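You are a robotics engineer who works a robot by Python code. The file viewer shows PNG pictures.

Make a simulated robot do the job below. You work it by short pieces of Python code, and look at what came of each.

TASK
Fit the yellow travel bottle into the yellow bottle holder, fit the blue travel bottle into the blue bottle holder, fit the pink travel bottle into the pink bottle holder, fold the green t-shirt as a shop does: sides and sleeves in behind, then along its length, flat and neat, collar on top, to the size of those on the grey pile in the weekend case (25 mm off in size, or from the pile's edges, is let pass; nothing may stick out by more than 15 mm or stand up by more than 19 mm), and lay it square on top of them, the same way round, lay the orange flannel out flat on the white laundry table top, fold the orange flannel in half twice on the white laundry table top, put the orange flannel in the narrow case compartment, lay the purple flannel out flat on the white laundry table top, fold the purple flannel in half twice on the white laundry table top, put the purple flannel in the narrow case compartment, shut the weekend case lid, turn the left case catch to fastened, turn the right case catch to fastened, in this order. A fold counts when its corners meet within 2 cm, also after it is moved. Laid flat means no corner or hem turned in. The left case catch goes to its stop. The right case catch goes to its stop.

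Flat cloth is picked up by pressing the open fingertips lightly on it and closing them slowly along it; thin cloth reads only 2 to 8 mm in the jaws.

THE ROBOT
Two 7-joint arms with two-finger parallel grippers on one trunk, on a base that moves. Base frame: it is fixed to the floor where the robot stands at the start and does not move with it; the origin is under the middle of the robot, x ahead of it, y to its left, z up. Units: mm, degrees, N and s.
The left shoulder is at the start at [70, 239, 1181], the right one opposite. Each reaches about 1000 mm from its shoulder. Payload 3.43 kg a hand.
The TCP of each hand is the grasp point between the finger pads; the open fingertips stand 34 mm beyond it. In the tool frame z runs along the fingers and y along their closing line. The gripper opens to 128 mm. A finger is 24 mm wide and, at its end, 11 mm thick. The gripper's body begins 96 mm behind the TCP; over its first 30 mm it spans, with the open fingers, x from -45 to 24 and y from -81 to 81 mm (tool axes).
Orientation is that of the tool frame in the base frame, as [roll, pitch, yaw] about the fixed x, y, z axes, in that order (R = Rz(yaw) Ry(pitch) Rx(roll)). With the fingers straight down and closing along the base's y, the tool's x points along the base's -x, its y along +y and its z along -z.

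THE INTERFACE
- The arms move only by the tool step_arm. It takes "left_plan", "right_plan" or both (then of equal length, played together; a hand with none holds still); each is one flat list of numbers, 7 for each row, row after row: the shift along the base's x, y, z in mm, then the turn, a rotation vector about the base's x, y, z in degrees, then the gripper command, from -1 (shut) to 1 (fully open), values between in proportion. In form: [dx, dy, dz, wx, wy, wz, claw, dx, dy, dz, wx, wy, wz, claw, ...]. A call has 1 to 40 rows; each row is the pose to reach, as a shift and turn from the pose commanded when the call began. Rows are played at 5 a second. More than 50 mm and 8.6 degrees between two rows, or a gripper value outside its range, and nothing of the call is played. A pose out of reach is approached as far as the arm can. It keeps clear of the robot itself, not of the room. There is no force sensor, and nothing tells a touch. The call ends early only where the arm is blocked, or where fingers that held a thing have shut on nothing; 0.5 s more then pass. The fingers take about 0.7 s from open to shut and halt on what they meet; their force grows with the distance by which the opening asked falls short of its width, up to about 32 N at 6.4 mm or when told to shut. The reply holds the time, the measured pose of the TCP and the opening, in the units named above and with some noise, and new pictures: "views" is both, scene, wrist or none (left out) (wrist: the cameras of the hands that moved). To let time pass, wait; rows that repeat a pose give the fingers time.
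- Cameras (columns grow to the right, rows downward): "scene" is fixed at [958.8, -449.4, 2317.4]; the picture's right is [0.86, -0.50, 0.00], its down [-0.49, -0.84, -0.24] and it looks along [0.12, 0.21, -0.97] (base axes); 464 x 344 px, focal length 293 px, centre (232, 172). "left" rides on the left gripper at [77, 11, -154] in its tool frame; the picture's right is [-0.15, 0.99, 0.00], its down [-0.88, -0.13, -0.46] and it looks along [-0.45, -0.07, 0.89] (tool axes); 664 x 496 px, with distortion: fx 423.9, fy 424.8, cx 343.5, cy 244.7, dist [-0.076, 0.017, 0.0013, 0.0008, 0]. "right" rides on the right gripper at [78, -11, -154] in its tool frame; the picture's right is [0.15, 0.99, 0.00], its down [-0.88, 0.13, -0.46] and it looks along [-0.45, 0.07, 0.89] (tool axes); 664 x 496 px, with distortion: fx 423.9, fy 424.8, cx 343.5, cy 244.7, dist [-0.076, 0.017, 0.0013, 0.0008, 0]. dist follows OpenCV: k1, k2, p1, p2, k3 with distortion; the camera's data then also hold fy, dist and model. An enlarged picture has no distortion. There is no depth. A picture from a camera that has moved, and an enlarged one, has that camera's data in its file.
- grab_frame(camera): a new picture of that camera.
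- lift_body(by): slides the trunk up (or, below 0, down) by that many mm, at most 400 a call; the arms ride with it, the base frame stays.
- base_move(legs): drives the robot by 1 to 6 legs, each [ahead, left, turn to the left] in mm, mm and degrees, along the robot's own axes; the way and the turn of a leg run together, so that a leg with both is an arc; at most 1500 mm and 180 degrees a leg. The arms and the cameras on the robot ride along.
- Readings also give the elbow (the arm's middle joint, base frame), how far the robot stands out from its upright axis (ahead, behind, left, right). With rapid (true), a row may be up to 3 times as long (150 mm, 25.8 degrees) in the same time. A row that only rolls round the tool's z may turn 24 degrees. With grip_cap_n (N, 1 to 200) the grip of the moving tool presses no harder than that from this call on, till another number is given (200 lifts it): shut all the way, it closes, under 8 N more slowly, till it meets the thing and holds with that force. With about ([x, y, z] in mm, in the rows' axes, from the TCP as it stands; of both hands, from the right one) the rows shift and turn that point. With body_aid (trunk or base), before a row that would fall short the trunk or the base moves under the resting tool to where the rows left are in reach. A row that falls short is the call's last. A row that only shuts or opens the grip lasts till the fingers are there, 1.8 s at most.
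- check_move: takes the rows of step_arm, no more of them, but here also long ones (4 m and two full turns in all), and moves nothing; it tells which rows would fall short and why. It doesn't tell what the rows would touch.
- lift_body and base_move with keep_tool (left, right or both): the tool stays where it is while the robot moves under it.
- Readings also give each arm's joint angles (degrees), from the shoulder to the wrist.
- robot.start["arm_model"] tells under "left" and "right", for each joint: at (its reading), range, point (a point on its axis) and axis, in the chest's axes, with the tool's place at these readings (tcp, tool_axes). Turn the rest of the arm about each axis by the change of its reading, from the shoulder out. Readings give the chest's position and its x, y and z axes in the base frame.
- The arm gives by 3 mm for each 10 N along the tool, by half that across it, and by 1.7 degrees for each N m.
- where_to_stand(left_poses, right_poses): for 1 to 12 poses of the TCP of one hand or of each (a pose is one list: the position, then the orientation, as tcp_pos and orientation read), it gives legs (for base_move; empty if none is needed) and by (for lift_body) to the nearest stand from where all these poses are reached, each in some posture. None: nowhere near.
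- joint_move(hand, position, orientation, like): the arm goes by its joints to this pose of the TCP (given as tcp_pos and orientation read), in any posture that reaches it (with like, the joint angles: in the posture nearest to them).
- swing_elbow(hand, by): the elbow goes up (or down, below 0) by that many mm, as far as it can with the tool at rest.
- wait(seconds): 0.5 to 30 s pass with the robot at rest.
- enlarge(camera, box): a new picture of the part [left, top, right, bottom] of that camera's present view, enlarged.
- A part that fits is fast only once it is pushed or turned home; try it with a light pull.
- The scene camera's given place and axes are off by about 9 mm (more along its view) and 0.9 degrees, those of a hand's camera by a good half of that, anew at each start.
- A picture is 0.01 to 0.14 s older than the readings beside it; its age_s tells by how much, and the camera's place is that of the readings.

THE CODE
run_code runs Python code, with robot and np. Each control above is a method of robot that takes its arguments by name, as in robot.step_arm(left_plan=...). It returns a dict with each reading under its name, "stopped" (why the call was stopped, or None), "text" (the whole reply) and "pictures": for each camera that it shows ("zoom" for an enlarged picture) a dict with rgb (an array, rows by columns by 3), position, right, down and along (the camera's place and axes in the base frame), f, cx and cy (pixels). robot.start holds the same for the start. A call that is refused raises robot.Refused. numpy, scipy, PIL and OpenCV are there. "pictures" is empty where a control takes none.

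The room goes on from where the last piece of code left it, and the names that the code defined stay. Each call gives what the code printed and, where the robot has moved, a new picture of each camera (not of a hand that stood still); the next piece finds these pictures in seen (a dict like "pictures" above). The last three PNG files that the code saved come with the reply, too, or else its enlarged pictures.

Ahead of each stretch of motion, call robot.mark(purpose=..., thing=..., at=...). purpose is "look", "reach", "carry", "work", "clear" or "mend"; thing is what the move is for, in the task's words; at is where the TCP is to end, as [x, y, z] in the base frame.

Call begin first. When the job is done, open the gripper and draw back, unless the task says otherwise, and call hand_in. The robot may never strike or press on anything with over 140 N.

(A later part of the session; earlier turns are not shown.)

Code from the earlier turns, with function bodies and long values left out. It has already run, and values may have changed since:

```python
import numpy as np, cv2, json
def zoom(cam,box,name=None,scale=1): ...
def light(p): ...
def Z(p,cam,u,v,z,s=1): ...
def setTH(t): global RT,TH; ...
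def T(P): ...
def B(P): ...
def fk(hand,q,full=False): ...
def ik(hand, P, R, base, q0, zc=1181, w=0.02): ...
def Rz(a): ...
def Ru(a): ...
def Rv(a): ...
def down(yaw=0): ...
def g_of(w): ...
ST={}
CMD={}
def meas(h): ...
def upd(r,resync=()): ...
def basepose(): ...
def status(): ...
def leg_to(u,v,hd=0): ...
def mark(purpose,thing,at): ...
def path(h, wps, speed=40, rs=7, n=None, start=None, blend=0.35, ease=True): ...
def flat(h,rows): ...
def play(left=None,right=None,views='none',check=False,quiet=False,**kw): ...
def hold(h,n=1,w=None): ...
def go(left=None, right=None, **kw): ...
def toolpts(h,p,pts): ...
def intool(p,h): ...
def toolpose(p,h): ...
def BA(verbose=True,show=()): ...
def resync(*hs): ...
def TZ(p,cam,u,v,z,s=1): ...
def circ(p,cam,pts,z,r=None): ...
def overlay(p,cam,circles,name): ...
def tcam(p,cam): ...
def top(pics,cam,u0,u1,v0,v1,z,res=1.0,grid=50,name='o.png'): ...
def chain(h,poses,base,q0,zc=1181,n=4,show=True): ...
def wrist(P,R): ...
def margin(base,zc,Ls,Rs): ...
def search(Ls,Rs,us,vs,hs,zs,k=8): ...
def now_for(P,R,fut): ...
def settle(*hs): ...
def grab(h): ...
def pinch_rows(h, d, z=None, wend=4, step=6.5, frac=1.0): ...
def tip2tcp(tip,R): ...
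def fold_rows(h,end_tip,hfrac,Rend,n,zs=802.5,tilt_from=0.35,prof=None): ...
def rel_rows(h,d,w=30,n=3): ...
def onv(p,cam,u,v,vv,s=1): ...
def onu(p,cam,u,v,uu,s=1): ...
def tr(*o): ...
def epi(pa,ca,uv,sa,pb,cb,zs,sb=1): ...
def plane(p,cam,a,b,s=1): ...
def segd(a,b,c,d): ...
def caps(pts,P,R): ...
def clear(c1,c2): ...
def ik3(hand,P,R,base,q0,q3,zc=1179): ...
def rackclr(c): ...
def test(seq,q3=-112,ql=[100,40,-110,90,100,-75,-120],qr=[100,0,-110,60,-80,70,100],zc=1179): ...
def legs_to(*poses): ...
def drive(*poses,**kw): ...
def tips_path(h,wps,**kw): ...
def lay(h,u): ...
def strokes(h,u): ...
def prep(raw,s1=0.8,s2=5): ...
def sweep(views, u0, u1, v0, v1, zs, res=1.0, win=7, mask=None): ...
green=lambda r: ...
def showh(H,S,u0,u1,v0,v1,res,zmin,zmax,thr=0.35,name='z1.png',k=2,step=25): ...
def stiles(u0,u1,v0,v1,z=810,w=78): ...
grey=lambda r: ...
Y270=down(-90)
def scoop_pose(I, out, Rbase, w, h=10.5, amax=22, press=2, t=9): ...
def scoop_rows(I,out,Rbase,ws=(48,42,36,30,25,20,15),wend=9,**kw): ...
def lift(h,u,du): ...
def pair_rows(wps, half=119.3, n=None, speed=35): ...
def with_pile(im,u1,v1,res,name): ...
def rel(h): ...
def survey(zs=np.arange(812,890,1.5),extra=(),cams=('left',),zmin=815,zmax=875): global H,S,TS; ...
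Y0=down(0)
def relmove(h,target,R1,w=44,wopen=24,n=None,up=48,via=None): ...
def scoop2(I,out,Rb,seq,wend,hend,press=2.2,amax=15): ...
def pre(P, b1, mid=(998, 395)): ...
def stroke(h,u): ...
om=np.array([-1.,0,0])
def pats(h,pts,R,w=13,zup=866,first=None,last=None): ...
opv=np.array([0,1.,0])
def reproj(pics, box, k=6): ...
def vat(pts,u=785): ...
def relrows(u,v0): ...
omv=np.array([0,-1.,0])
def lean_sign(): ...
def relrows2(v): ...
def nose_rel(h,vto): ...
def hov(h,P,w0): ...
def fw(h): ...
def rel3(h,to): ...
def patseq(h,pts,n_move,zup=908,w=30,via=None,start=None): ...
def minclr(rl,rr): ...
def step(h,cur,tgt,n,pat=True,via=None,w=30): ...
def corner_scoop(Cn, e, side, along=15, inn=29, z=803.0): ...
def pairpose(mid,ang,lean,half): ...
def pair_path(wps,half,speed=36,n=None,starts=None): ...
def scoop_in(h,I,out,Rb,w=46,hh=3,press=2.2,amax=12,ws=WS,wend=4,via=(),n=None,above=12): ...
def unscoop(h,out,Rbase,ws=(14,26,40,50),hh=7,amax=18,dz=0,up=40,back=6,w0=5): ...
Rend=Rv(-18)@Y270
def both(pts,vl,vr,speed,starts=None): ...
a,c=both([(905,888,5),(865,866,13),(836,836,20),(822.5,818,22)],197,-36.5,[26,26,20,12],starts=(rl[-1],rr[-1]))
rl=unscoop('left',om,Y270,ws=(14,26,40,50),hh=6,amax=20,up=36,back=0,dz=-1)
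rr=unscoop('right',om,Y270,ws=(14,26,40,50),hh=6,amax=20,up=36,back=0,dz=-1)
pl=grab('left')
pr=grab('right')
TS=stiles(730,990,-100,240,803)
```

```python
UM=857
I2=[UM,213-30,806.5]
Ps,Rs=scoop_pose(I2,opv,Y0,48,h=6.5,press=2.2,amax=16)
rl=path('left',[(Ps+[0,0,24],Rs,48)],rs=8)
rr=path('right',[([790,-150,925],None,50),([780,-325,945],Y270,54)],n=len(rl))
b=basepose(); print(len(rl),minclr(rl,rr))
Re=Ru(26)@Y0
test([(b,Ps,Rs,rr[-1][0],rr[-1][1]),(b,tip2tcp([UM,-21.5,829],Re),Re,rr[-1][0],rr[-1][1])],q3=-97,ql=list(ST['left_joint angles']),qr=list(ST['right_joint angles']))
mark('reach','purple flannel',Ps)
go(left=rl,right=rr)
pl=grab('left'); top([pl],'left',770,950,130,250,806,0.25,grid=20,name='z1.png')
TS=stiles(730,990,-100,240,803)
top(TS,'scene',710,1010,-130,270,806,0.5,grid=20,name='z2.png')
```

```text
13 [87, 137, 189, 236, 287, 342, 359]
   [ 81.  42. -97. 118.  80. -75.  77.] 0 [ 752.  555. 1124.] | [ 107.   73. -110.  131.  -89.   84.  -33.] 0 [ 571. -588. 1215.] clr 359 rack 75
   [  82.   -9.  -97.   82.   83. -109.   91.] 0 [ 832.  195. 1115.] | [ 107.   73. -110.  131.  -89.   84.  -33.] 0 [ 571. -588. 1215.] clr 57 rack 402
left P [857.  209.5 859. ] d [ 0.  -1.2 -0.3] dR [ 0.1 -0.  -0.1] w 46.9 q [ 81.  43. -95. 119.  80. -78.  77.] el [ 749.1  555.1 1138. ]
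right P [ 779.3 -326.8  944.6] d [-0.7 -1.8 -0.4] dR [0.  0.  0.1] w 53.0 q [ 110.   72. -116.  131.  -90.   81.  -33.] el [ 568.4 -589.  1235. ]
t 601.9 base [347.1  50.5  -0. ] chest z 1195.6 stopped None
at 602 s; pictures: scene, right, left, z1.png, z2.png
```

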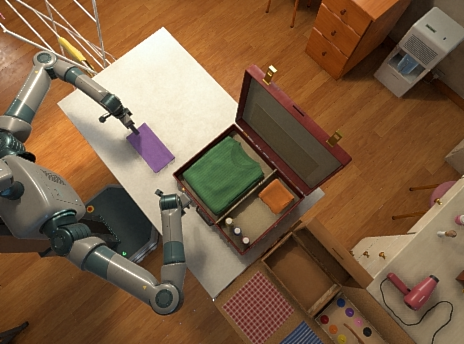

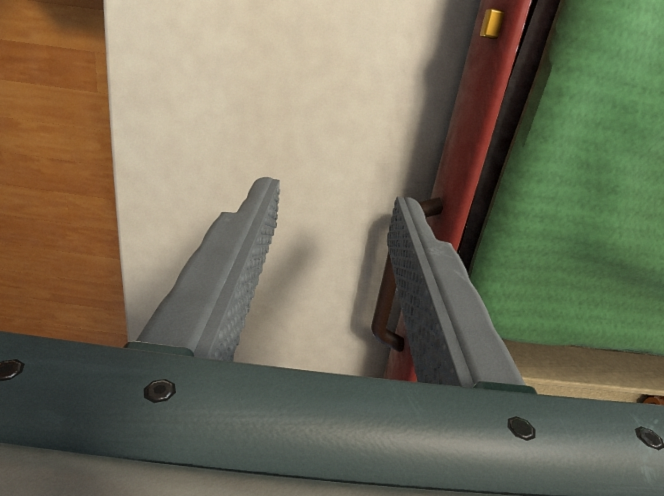

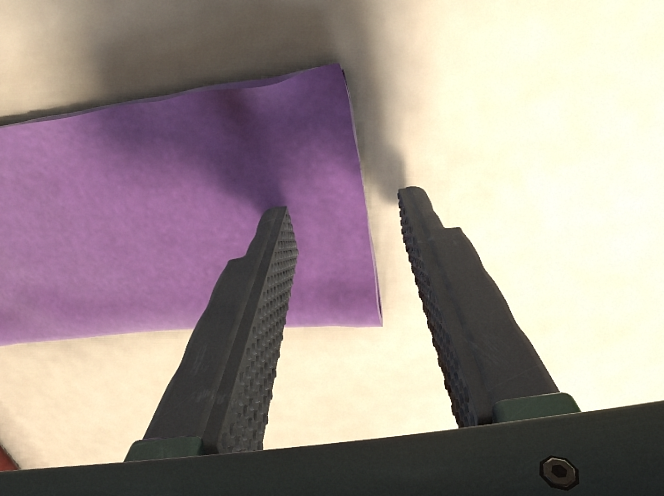

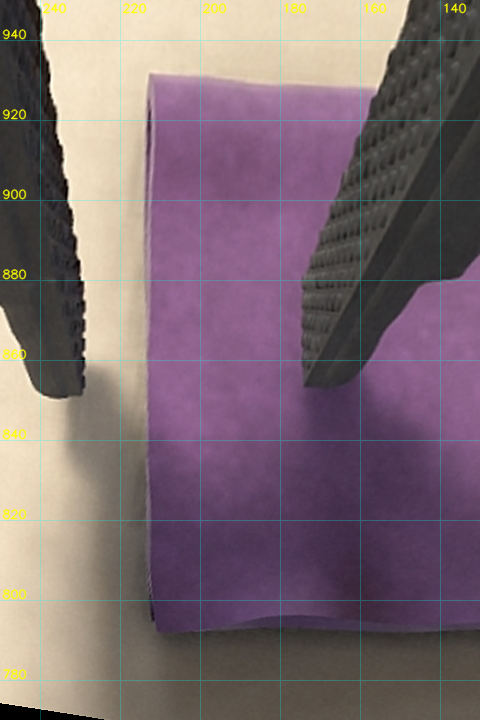

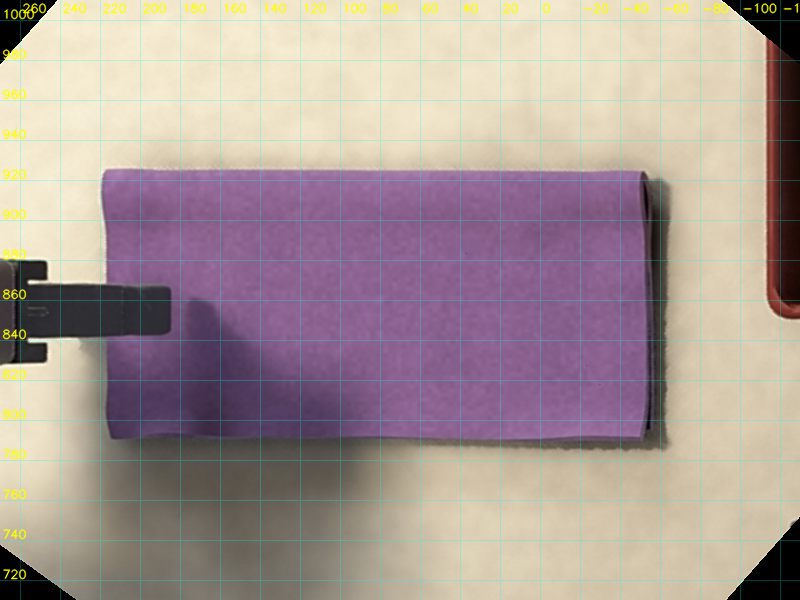

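```python
I2=[UM,212.5-30,806.5]
Ps,Rs=scoop_pose(I2,opv,Y0,48,h=6.5,press=2.2,amax=16)
rl=path('left',[(Ps,Rs,48)],speed=9)+scoop_rows(I2,opv,Y0,ws=(43,38,33,28,23,18,14),wend=7,h=6.5,press=2.2,amax=16)
go(left=rl)
z=zoom('left',[160,40,460,340],'z1.png',1.0)
```

```text
left P [857.4 194.8 837.4] d [ 0.4 -0.4  1.4] dR [ 0.2 -0.2  0.1] w 10.1 q [ 76.  45. -93. 118.  79. -68.  73.] el [ 730.7  571.5 1115. ]
right P [ 779.6 -326.8  944.7] d [-0.4 -1.8 -0.3] dR [0.  0.  0.1] w 53.0 q [ 110.   72. -115.  131.  -90.   81.  -33.] el [ 568.6 -588.  1235. ]
t 605.1 base [347.1  50.5  -0. ] chest z 1195.1 stopped None
at 605 s; pictures: scene, left, z1.png
```

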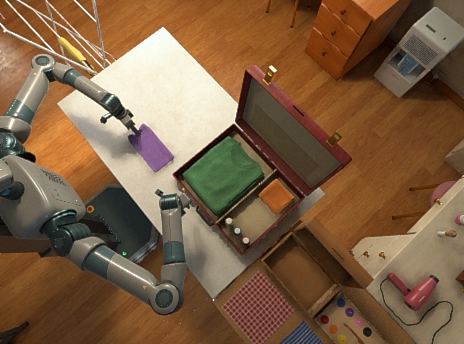

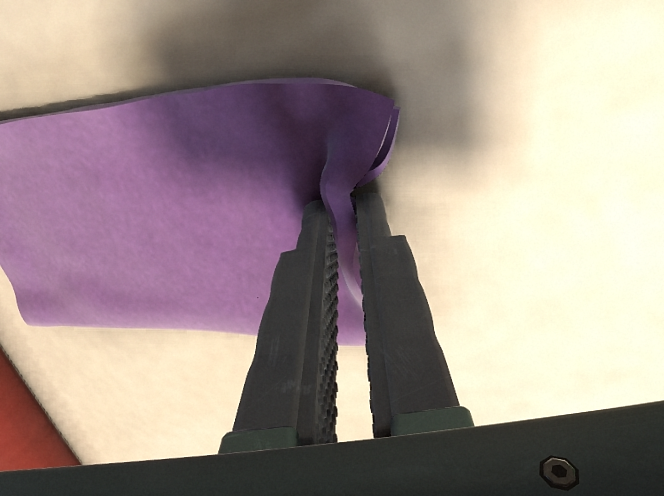

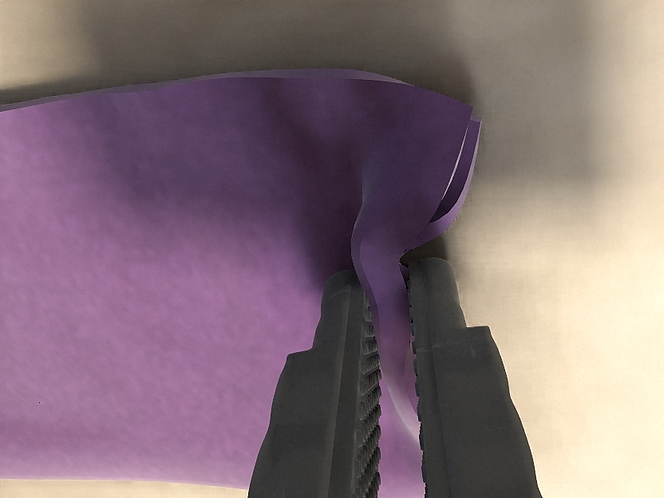

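```python
Rend=Ru(25)@Y0
rl=fold_rows('left',[UM,-21,831],0.8,Rend,15)
mark('work','purple flannel',rl[-1][0])
go(left=rl)
pl2=grab('left')
top([pl2],'left',753,973,-130,150,806,0.4,grid=20,name='z2.png')
TS2=stiles(750,970,-120,140,803)
top(TS2,'scene',753,973,-130,150,806,0.4,grid=20,name='z1.png')
z=zoom('left',[200,30,560,390],'z3.png',1.3)
```

```text
left P [857.1 -36.2 861.4] d [ 0.1 -0.8 -0.4] dR [ 0.3  0.1 -0. ] w 9.7 q [  87.   -9. -105.   83.   90. -100.   92.] el [ 833.6  191.6 1165. ]
right P [ 779.6 -326.9  944.7] d [-0.4 -1.9 -0.3] dR [ 0.  -0.1  0.1] w 53.0 q [ 111.   72. -117.  131.  -90.   80.  -32.] el [ 569.7 -587.2 1239. ]
t 608.5 base [347.1  50.6   0.1] chest z 1195.2 stopped None
at 608 s; pictures: scene, left, z2.png, z1.png, z3.png
```

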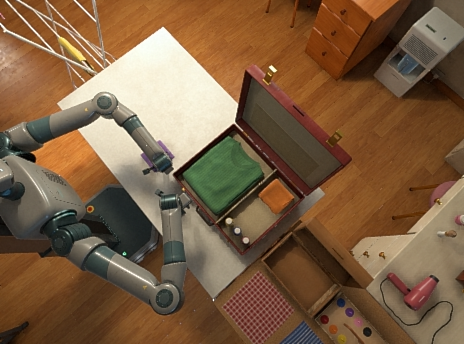

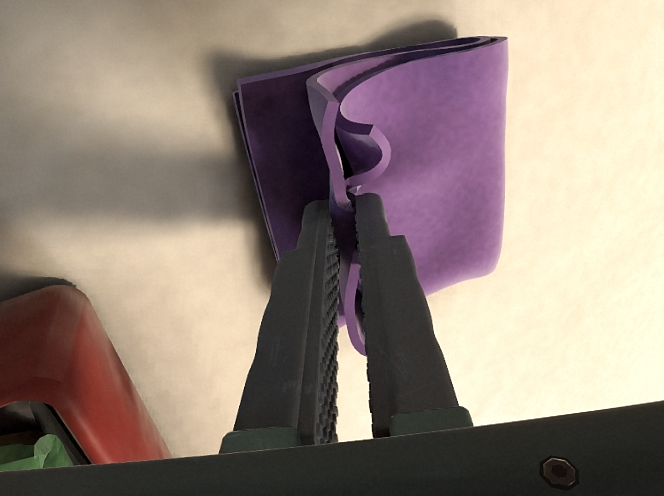

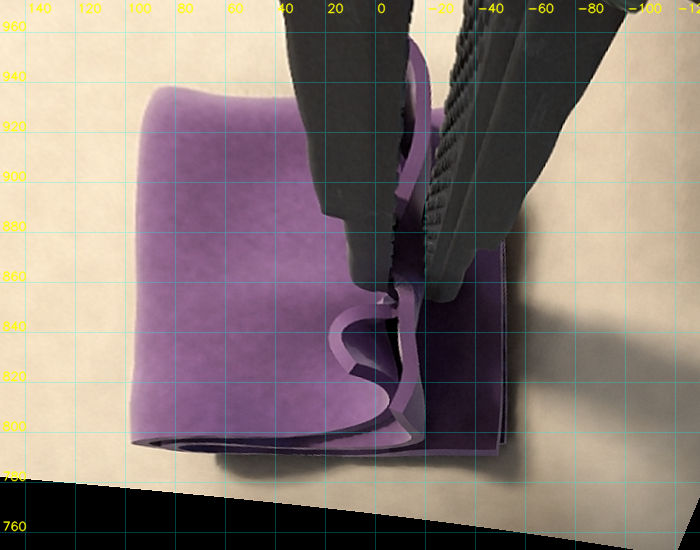

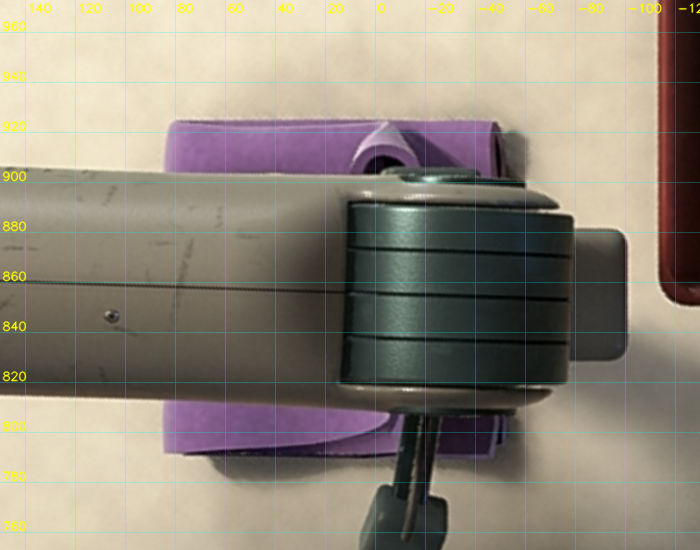

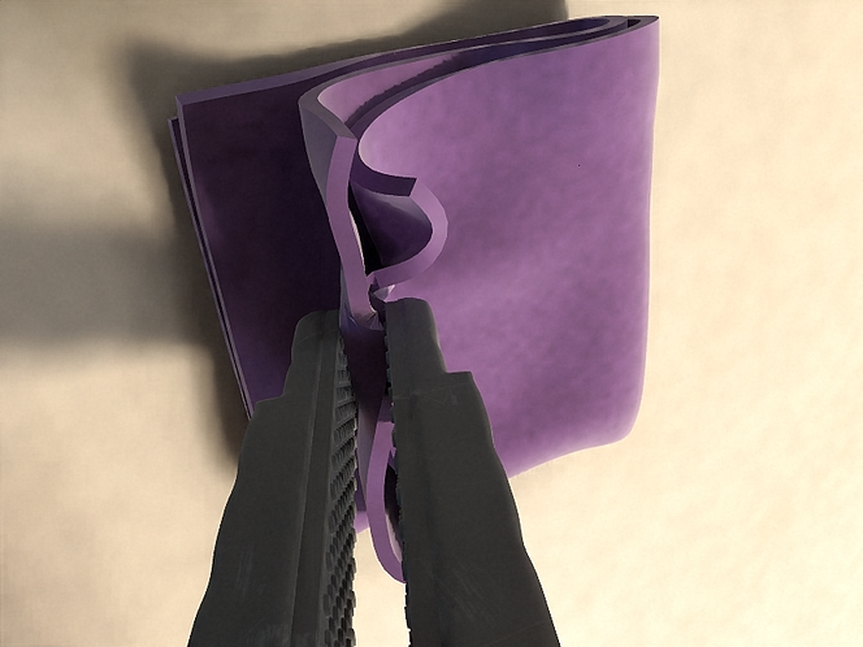

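```python
rl=unscoop('left',omv,Y0,ws=(15,24,35,46),hh=12,amax=25,up=0,w0=9,dz=-2)
mark('clear','purple flannel',rl[-1][0])
go(left=rl)
pl2=grab('left')
top([pl2],'left',753,973,-130,150,812,0.4,grid=20,name='z2.png')
z=zoom('left',[220,30,420,230],'z3.png',1.3)
print(tcam(pl2,'left')['position'])
```

```text
left P [857.  -46.5 858.9] d [ 0.   0.2 -0.2] dR [ 0.4 -0.1 -0. ] w 45.8 q [  86.   -3. -101.   90.   86.  -92.   94.] el [ 840.2  234.1 1158. ]
right P [ 779.6 -327.1  944.5] d [-0.4 -2.1 -0.5] dR [0.  0.  0.1] w 53.0 q [ 111.   72. -117.  131.  -90.   80.  -32.] el [ 569.7 -587.2 1239. ]
t 610.5 base [347.1  50.5  -0. ] chest z 1195.2 stopped None
[780.1 -68.1 996.2]
at 611 s; pictures: scene, left, z2.png, z3.png
```

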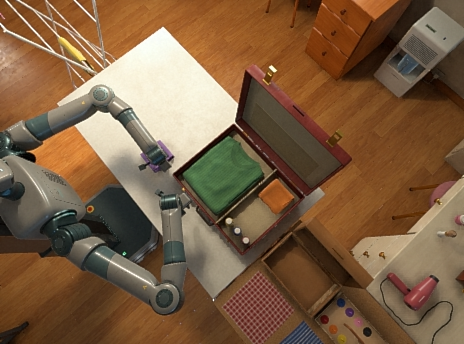

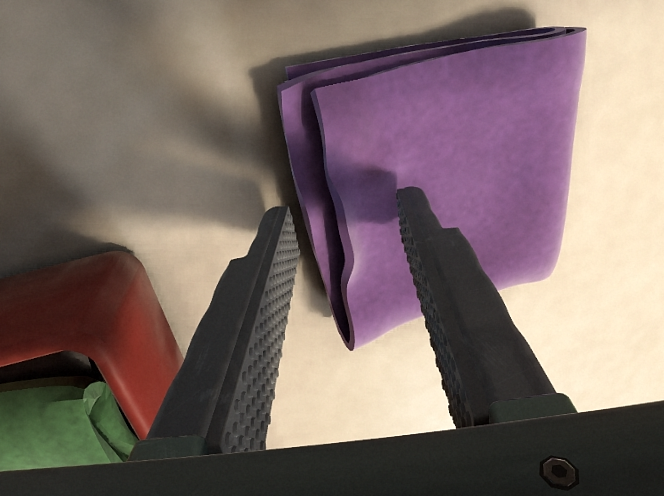

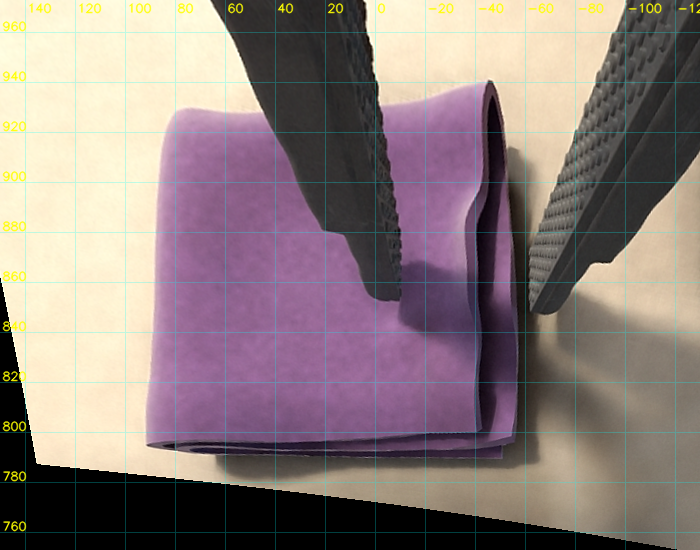

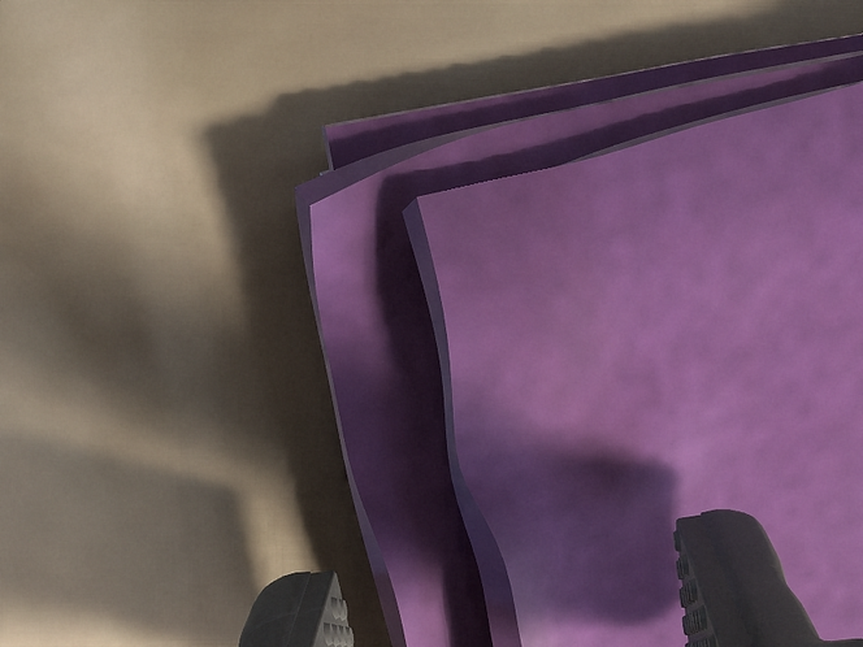

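```python
I4=[792+35,-4,814]
Ps,Rs=scoop_pose(I4,om,Y270,54,h=14,press=2.2,amax=22)
Pl=np.array(CMD['left'][0])
rl=path('left',[(Pl+[0,8,42],None,46),([835,222,960],down(-20),46)],speed=[20,38])
rr=hold('right',3)+path('right',[([785,-170,925],Y270,54),(Ps+[0,0,36],Rs,54)],speed=30,n=len(rl)+1)
rl+=[rl[-1]]*4
b=basepose(); print(len(rl),len(rr),minclr(rl,rr))
mark('reach','purple flannel',Ps)
go(left=rl,right=rr)
pr=grab('right'); pl=grab('left')
top([pr],'right',753,973,-100,120,812,0.3,grid=20,name='z1.png')
TS2=stiles(750,970,-120,140,803)
top(TS2,'scene',753,973,-100,120,812,0.3,grid=20,name='z2.png')
zr=zoom('right',[260,200,400,305],'z3.png',1.3)
```

```text
16 16 [89, 97, 96, 80, 94, 136, 104, 64]
left P [835.2 222.2 960. ] d [ 0.2  0.2 -0. ] dR [-0.  -0.1  0.1] w 45.8 q [ 93.  42. -93. 125.  91. -88.  63.] el [ 756.7  551.7 1211. ]
right P [792.9  -6.5 874.8] d [-0.2 -2.5 -0.1] dR [-0.  -0.2 -0.1] w 53.0 q [  95.   21. -113.  132. -113.   77.   26.] el [ 826.1 -311.9 1220. ]
t 615.1 base [347.1  50.5  -0. ] chest z 1195.6 stopped None
at 615 s; pictures: scene, right, left, z1.png, z2.png, z3.png
```

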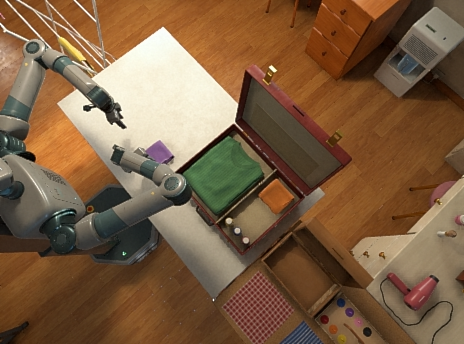

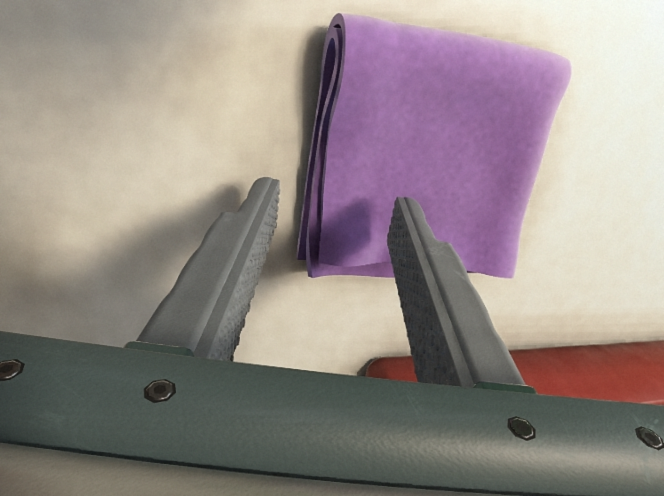

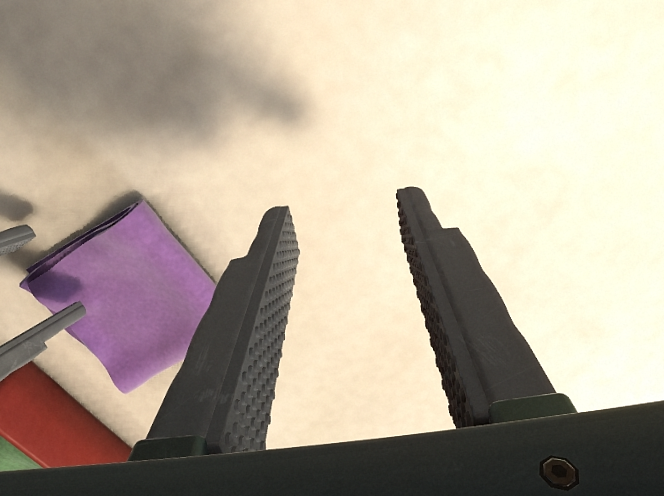

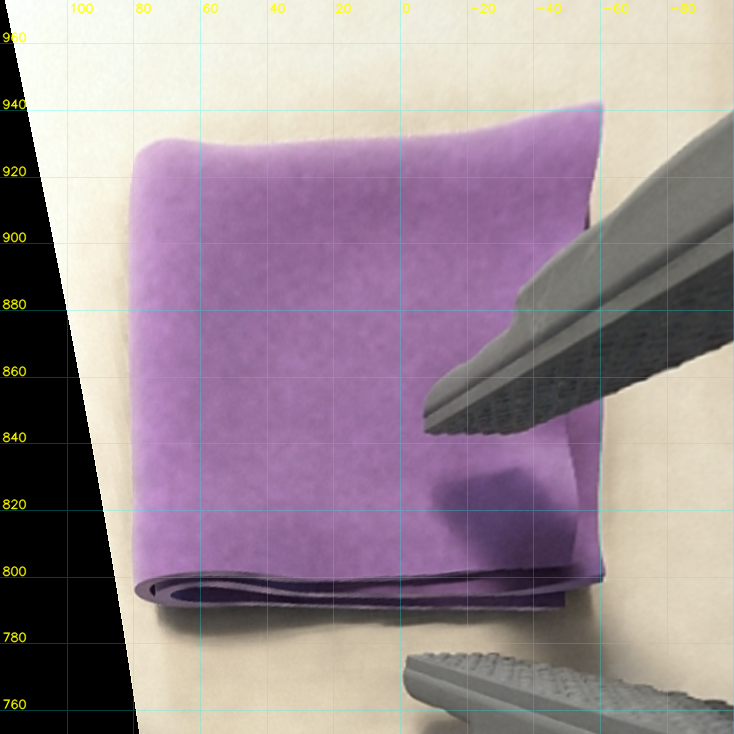

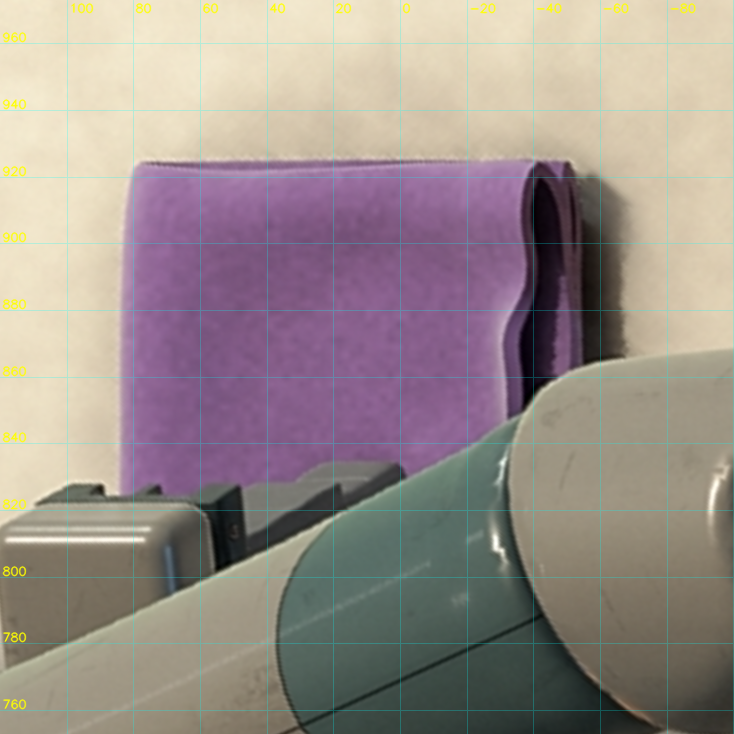

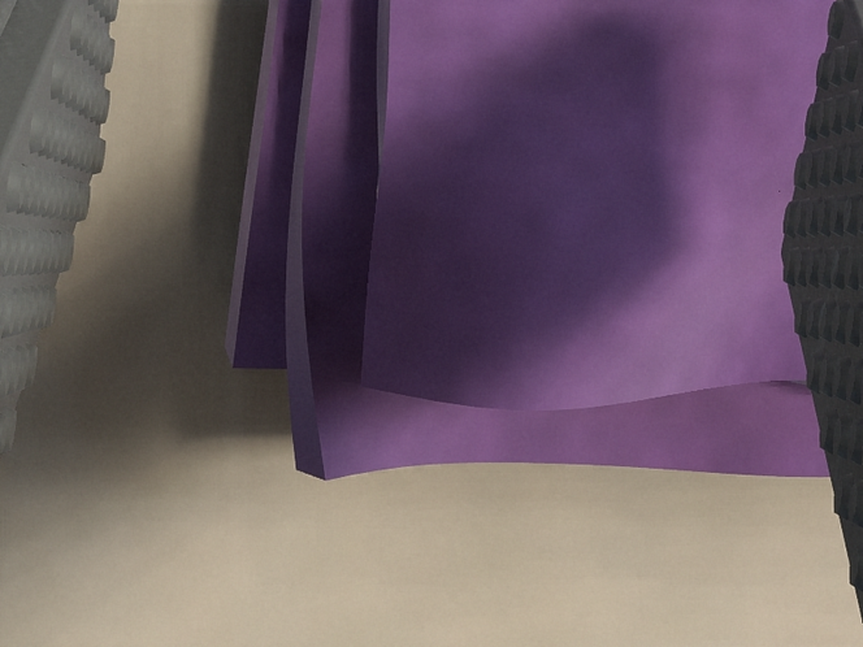

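```python
pts={}
for nm,a,c in (('L2',(329,126),(234,368)),('L3',(310,206),(326,479)),('L4',(419,196),(362,386))):
    X,e=tr((z,'left',a[0],a[1],1.3),(zr,'right',c[0],c[1],1.3)); pts[nm]=X; print(nm,X,e)
for zz in (804,808): print('L1',TZ(z,'left',322,174,zz,1.3))
```

```text
L2 [790.7 -49.6 812. ] [0.6, 0.6]
L3 [798.4 -54.9 822.9] [0.5, 0.5]
L4 [799.2 -42.2 827.7] [0.6, 0.6]
L1 [796.2 -51.1 804. ]
L1 [795.9 -51.5 808. ]
at 615 s; pictures: none, as the robot has not moved
```

```python
Pp,Rp=scoop_pose([797,-39,812.5],om,Y270,54,h=9,press=2,amax=22)
rr=path('right',[(Pp+[0,0,26],Rp,54),(Pp+[0,0,6],Rp,54),(Pp,Rp,54)],speed=[22,12,6])
rr+=[rr[-1]]*3
rr+=path('right',[(Pp+[4,4,24],Rp,54),(Ps+[0,0,28],Rs,54)],speed=[14,20],start=rr[-1])
mark('work','purple flannel',Pp)
go(right=rr)
zr2=zoom('right',[260,200,400,305],'z3.png',1.3)
pr=grab('right'); top([pr],'right',753,973,-100,120,812,0.3,grid=20,name='z1.png')
zl2=zoom('left',[0,240,100,315],'z2.png',1.3)
```

```text
left P [835.1 222.  960.1] d [ 0.1 -0.   0.1] dR [-0.  -0.1 -0. ] w 45.8 q [ 93.  42. -93. 125.  91. -88.  63.] el [ 756.7  551.7 1210. ]
right P [793.1  -5.9 867.1] d [-0.  -1.9  0.2] dR [-0.2  0.2 -0.1] w 53.0 q [  94.   21. -113.  132. -114.   77.   26.] el [ 827.  -312.1 1211. ]
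t 618.8 base [347.1  50.5  -0. ] chest z 1194.1 stopped None
at 619 s; pictures: scene, right, z3.png, z1.png, z2.png
```

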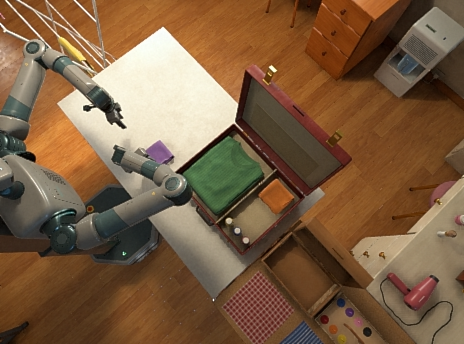

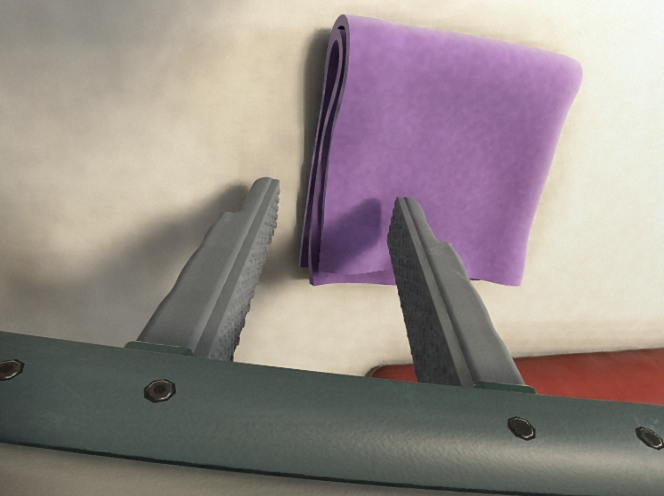

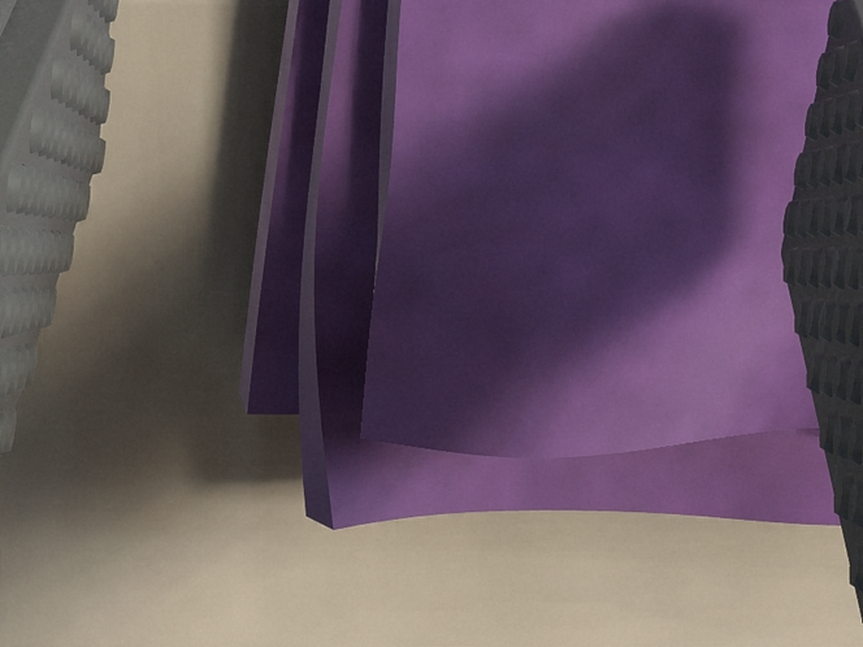

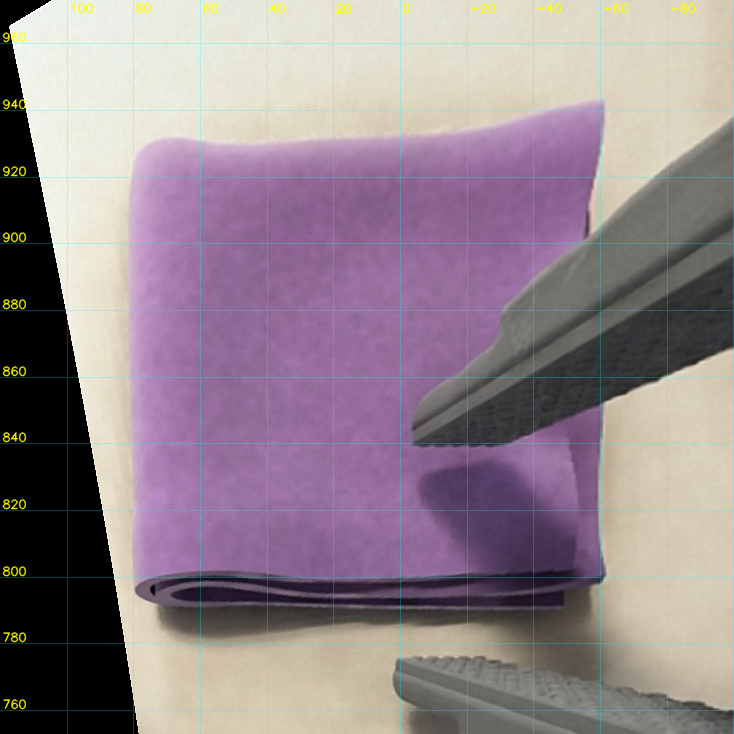

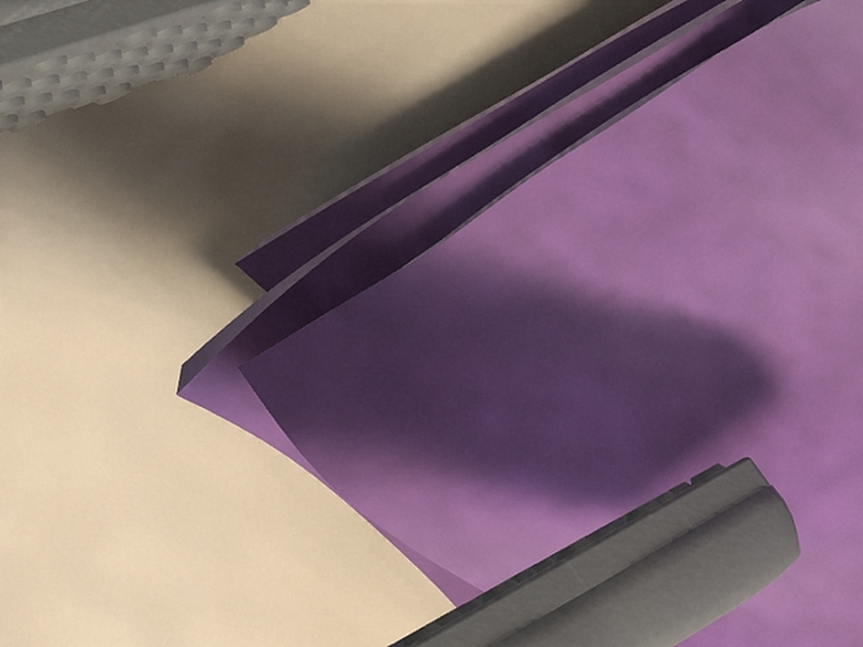

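```python
for nm,a,c in (('L2',(237,264),(248,414)),('L3',(177,394),(334,528)),('L4',(240,367),(361,437))):
    X,e=tr((zl2,'left',a[0],a[1],1.3),(zr2,'right',c[0],c[1],1.3)); print(nm,X,e)
    print('   old left ray + new right ray', tr((z,'left',*{'L2':(329,126),'L3':(310,206),'L4':(419,196)}[nm],1.3),(zr2,'right',c[0],c[1],1.3)))
```

```text
L2 [791.  -48.4 813.4] [0.3, 0.3]
   old left ray + new right ray (array([790.9, -49.6, 812. ]), [0.8, 0.8])
L3 [797.6 -53.1 824.9] [0.3, 0.3]
   old left ray + new right ray (array([798.3, -54.9, 822.5]), [0.3, 0.3])
L4 [798.1 -41.8 828. ] [0.3, 0.3]
   old left ray + new right ray (array([798.6, -42.3, 827.4]), [0.1, 0.1])
at 619 s; pictures: none, as the robot has not moved
```

```python
I4=[829,-3,814]
Ps,Rs=scoop_pose(I4,om,Y270,54,h=14,press=2.2,amax=22)
rr=path('right',[(Ps+[0,0,10],Rs,54),(Ps,Rs,54)],speed=[14,6])+scoop_rows(I4,om,Y270,ws=(49,44,39,34,29,24,19),wend=14,h=14,press=2.2,amax=22)
mark('reach','purple flannel',rr[-1][0])
go(right=rr)
z=zoom('right',[200,20,500,320],'z1.png',1.3)
z=zoom('left',[0,170,240,400],'z2.png',1.3)
```

```text
left P [835.  222.  960.1] d [-0.   0.   0.1] dR [-0.  -0.1 -0. ] w 45.8 q [ 93.  42. -93. 125.  91. -88.  63.] el [ 756.7  551.7 1211. ]
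right P [809.   -5.1 841.9] d [-0.8 -2.1  1.2] dR [-0.1 -0.   0.3] w 13.7 q [  91.   19. -117.  133. -128.   81.   32.] el [ 830.3 -299.5 1185. ]
t 621.9 base [347.1  50.5  -0. ] chest z 1195.8 stopped None
at 622 s; pictures: scene, right, z1.png, z2.png
```

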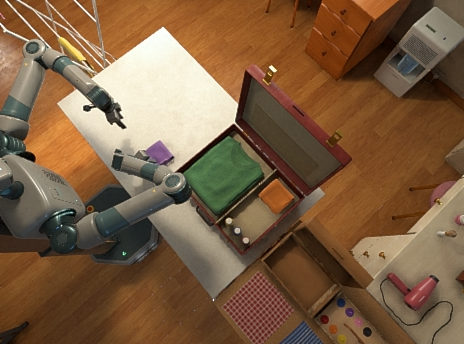

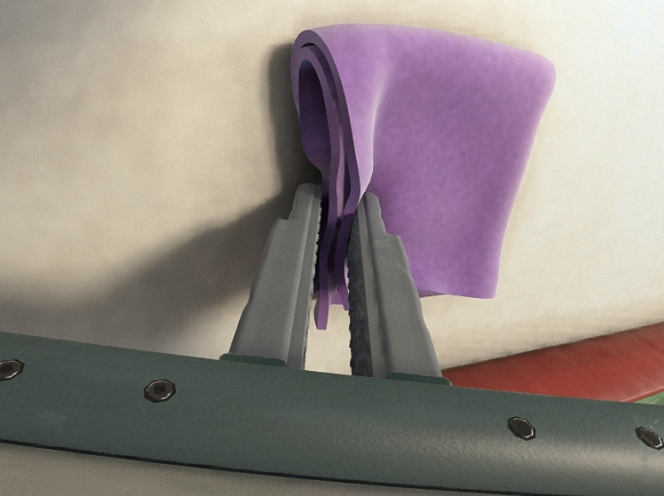

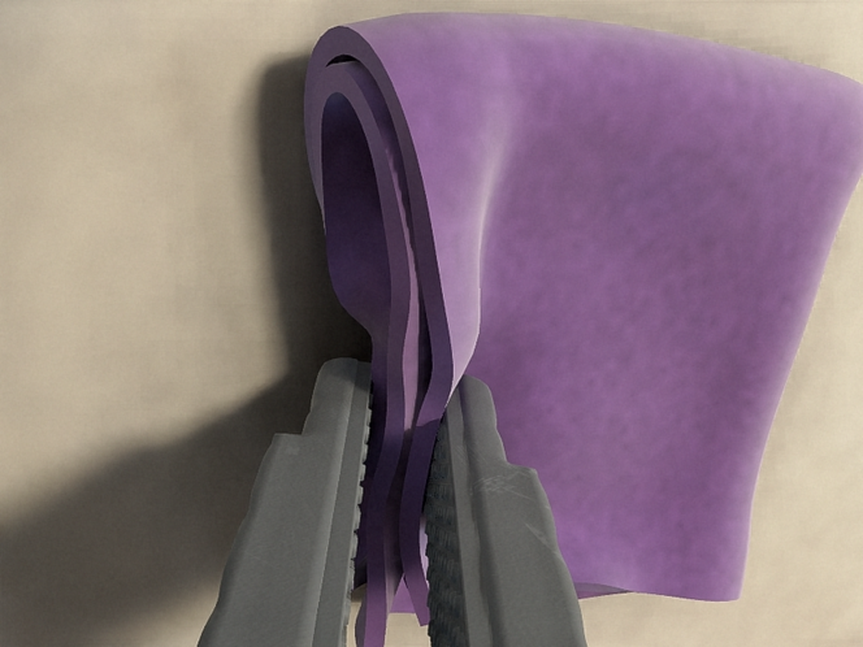

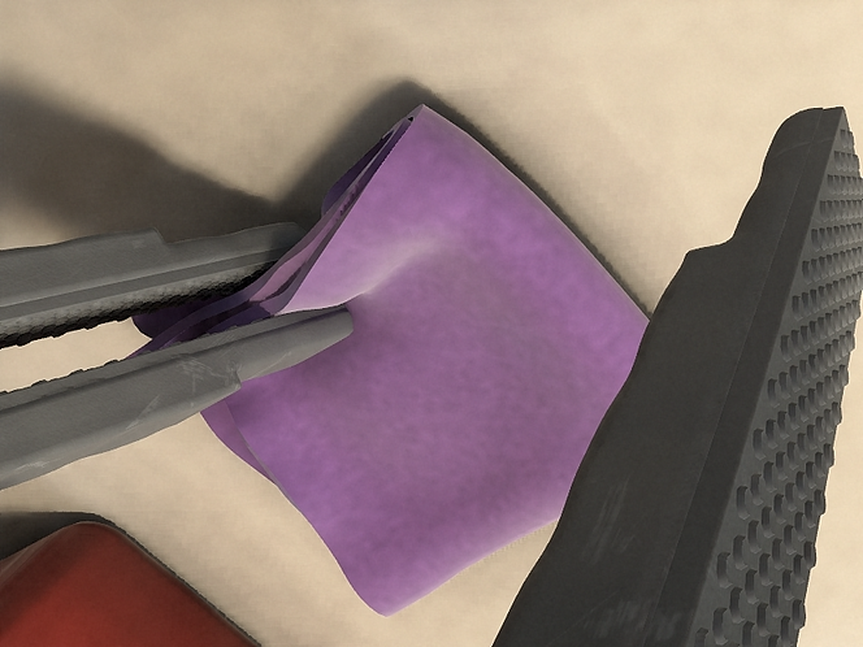

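```python
Rc=Rv(-16)@Y270
rr=tips_path('right',[([836,-5,858],Rc,0),([866,-10,915],Rc,0),([886,-20,980],Rc,0),([888,-24,1050],Rc,0)],speed=[14,20,24,28])
b=basepose(); print(minclr(hold('left',len(rr)),rr))
mark('carry','purple flannel',[992,-583,855])
go(right=rr)
z=zoom('right',[200,20,500,320],'z2.png',1.0)
print(ST['right_gripper_width'])
assert ST['right_gripper_width']>9
drive((430,-380,0))
pr0=grab('right')
top([pr0],'right',860,1140,-680,-440,900,0.4,grid=20,name='z1.png')
```

```text
[79, 59, 43, 40, 55, 87, 91]
left P [835.2 221.9 960. ] d [ 0.2 -0.1 -0. ] dR [-0.  -0.1 -0. ] w 45.8 q [ 93.  42. -93. 125.  91. -88.  63.] el [ 756.7  551.7 1211. ]
right P [ 878.6  -25.7 1082.8] d [ 0.  -1.7  0.1] dR [-0.2  0.  -0.1] w 13.7 q [ 115.   28. -101.  121.  -86.   81.    2.] el [ 775.  -358.7 1359. ]
t 625.2 base [347.1  50.5  -0. ] chest z 1194.9 stopped None
13.7
left settled [ 917.7 -205.1  960.1]
right settled [ 961.7 -453.2 1082.3]
left P [ 917.2 -203.6  960. ] d [-0.5  1.5 -0.1] dR [-0.   0.   0.1] w 45.8 q [ 93.  42. -93. 125.  91. -88.  63.] el [ 838.9  124.6 1211. ]
right P [ 960.7 -451.5 1083. ] d [-1.   1.8  0.7] dR [-0.2 -0.  -0. ] w 13.7 q [ 115.   28. -101.  121.  -86.   81.    2.] el [ 857.3 -785.8 1359. ]
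t 628.4 base [ 431.5 -377.9    0.3] chest z 1194.9 stopped None
at 629 s; pictures: scene, right, left, z2.png, z1.png
```

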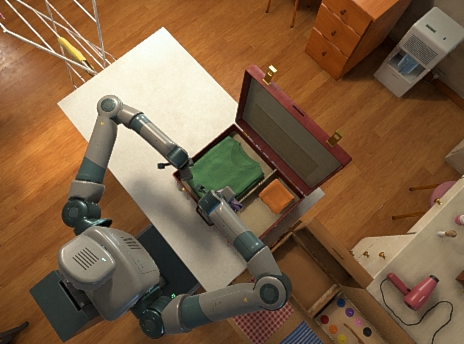

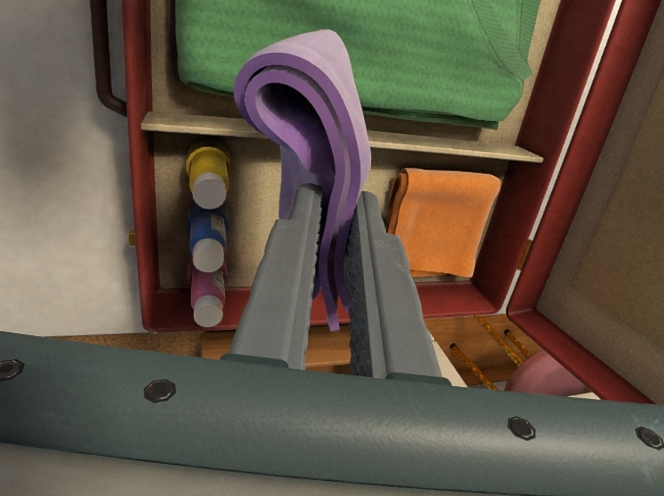

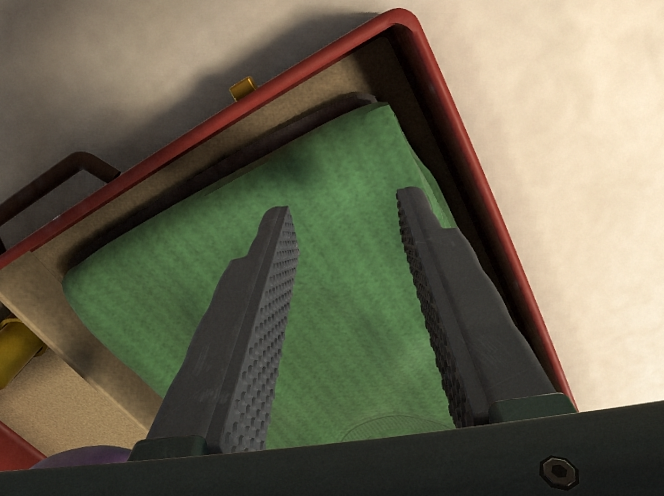

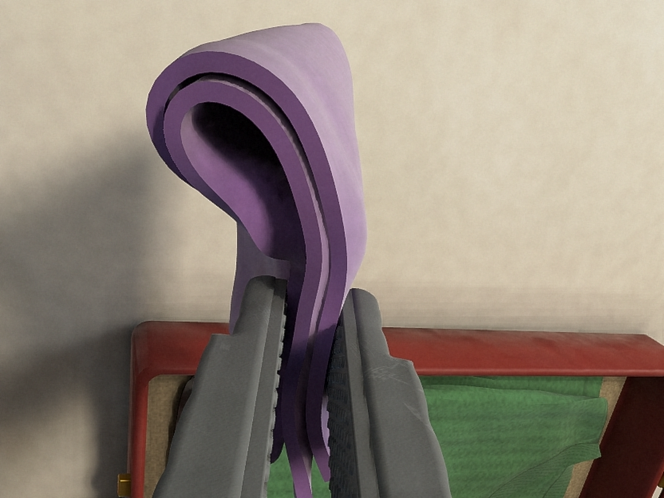

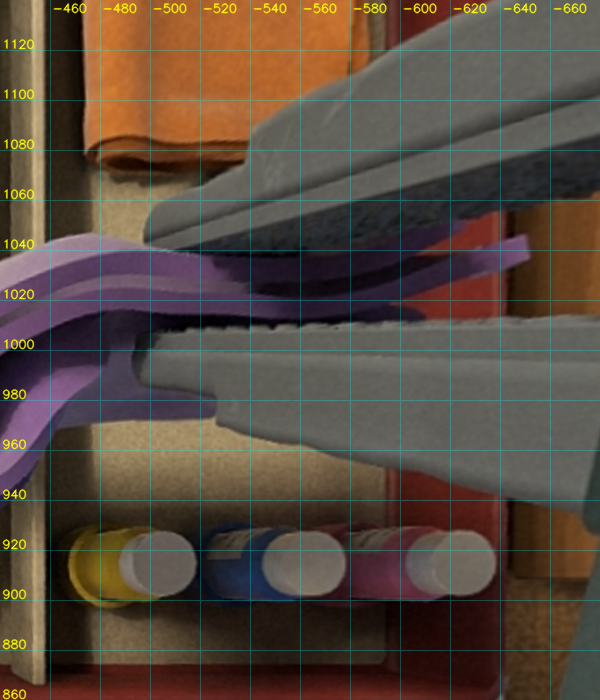

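```python
V=-580
Rc=Rv(-18)@Y270; Re=Rv(-15)@Y270
rr=tips_path('right',[([1035,-540,1030],Rc,0),([1076,V,975],Rc,0),([1086,V,934],Rc,0),([1088,V,912],Rc,0)],speed=[30,26,18,12])
rr+=tips_path('right',[([1069,V,893],Rc,0),([1044,V,867],Re,0),([1018,V,841],Re,0),([1002,V,823],Re,0)],speed=[14,18,16,9],start=rr[-1])
b=basepose(); print(minclr(hold('left',len(rr)),rr))
go(right=rr)
pr=grab('right')
TS2=stiles(900,1200,-680,-440,830)
top(TS2,'scene',880,1170,-700,-420,815,0.4,grid=20,name='z1.png')
top([pr],'right',880,1170,-700,-420,822,0.4,grid=20,name='z2.png')
```

```text
[105, 153, 193, 220, 219, 216, 215, 209, 203, 198, 196, 196]
left P [ 917.5 -205.8  960.1] d [-0.2 -0.8  0. ] dR [ 0.1 -0.   0.1] w 45.8 q [ 93.  42. -93. 125.  91. -88.  63.] el [ 838.9  124.6 1210. ]
right P [ 992.2 -579.9  856.5] d [-1.   0.1  0.7] dR [-0.2  0.1 -0.1] w 13.7 q [  94.   42. -113.  120. -115.   69.   -5.] el [ 834.8 -883.4 1203. ]
t 635.2 base [ 431.6 -378.3    0.3] chest z 1194.3 stopped None
at 635 s; pictures: scene, right, z1.png, z2.png
```

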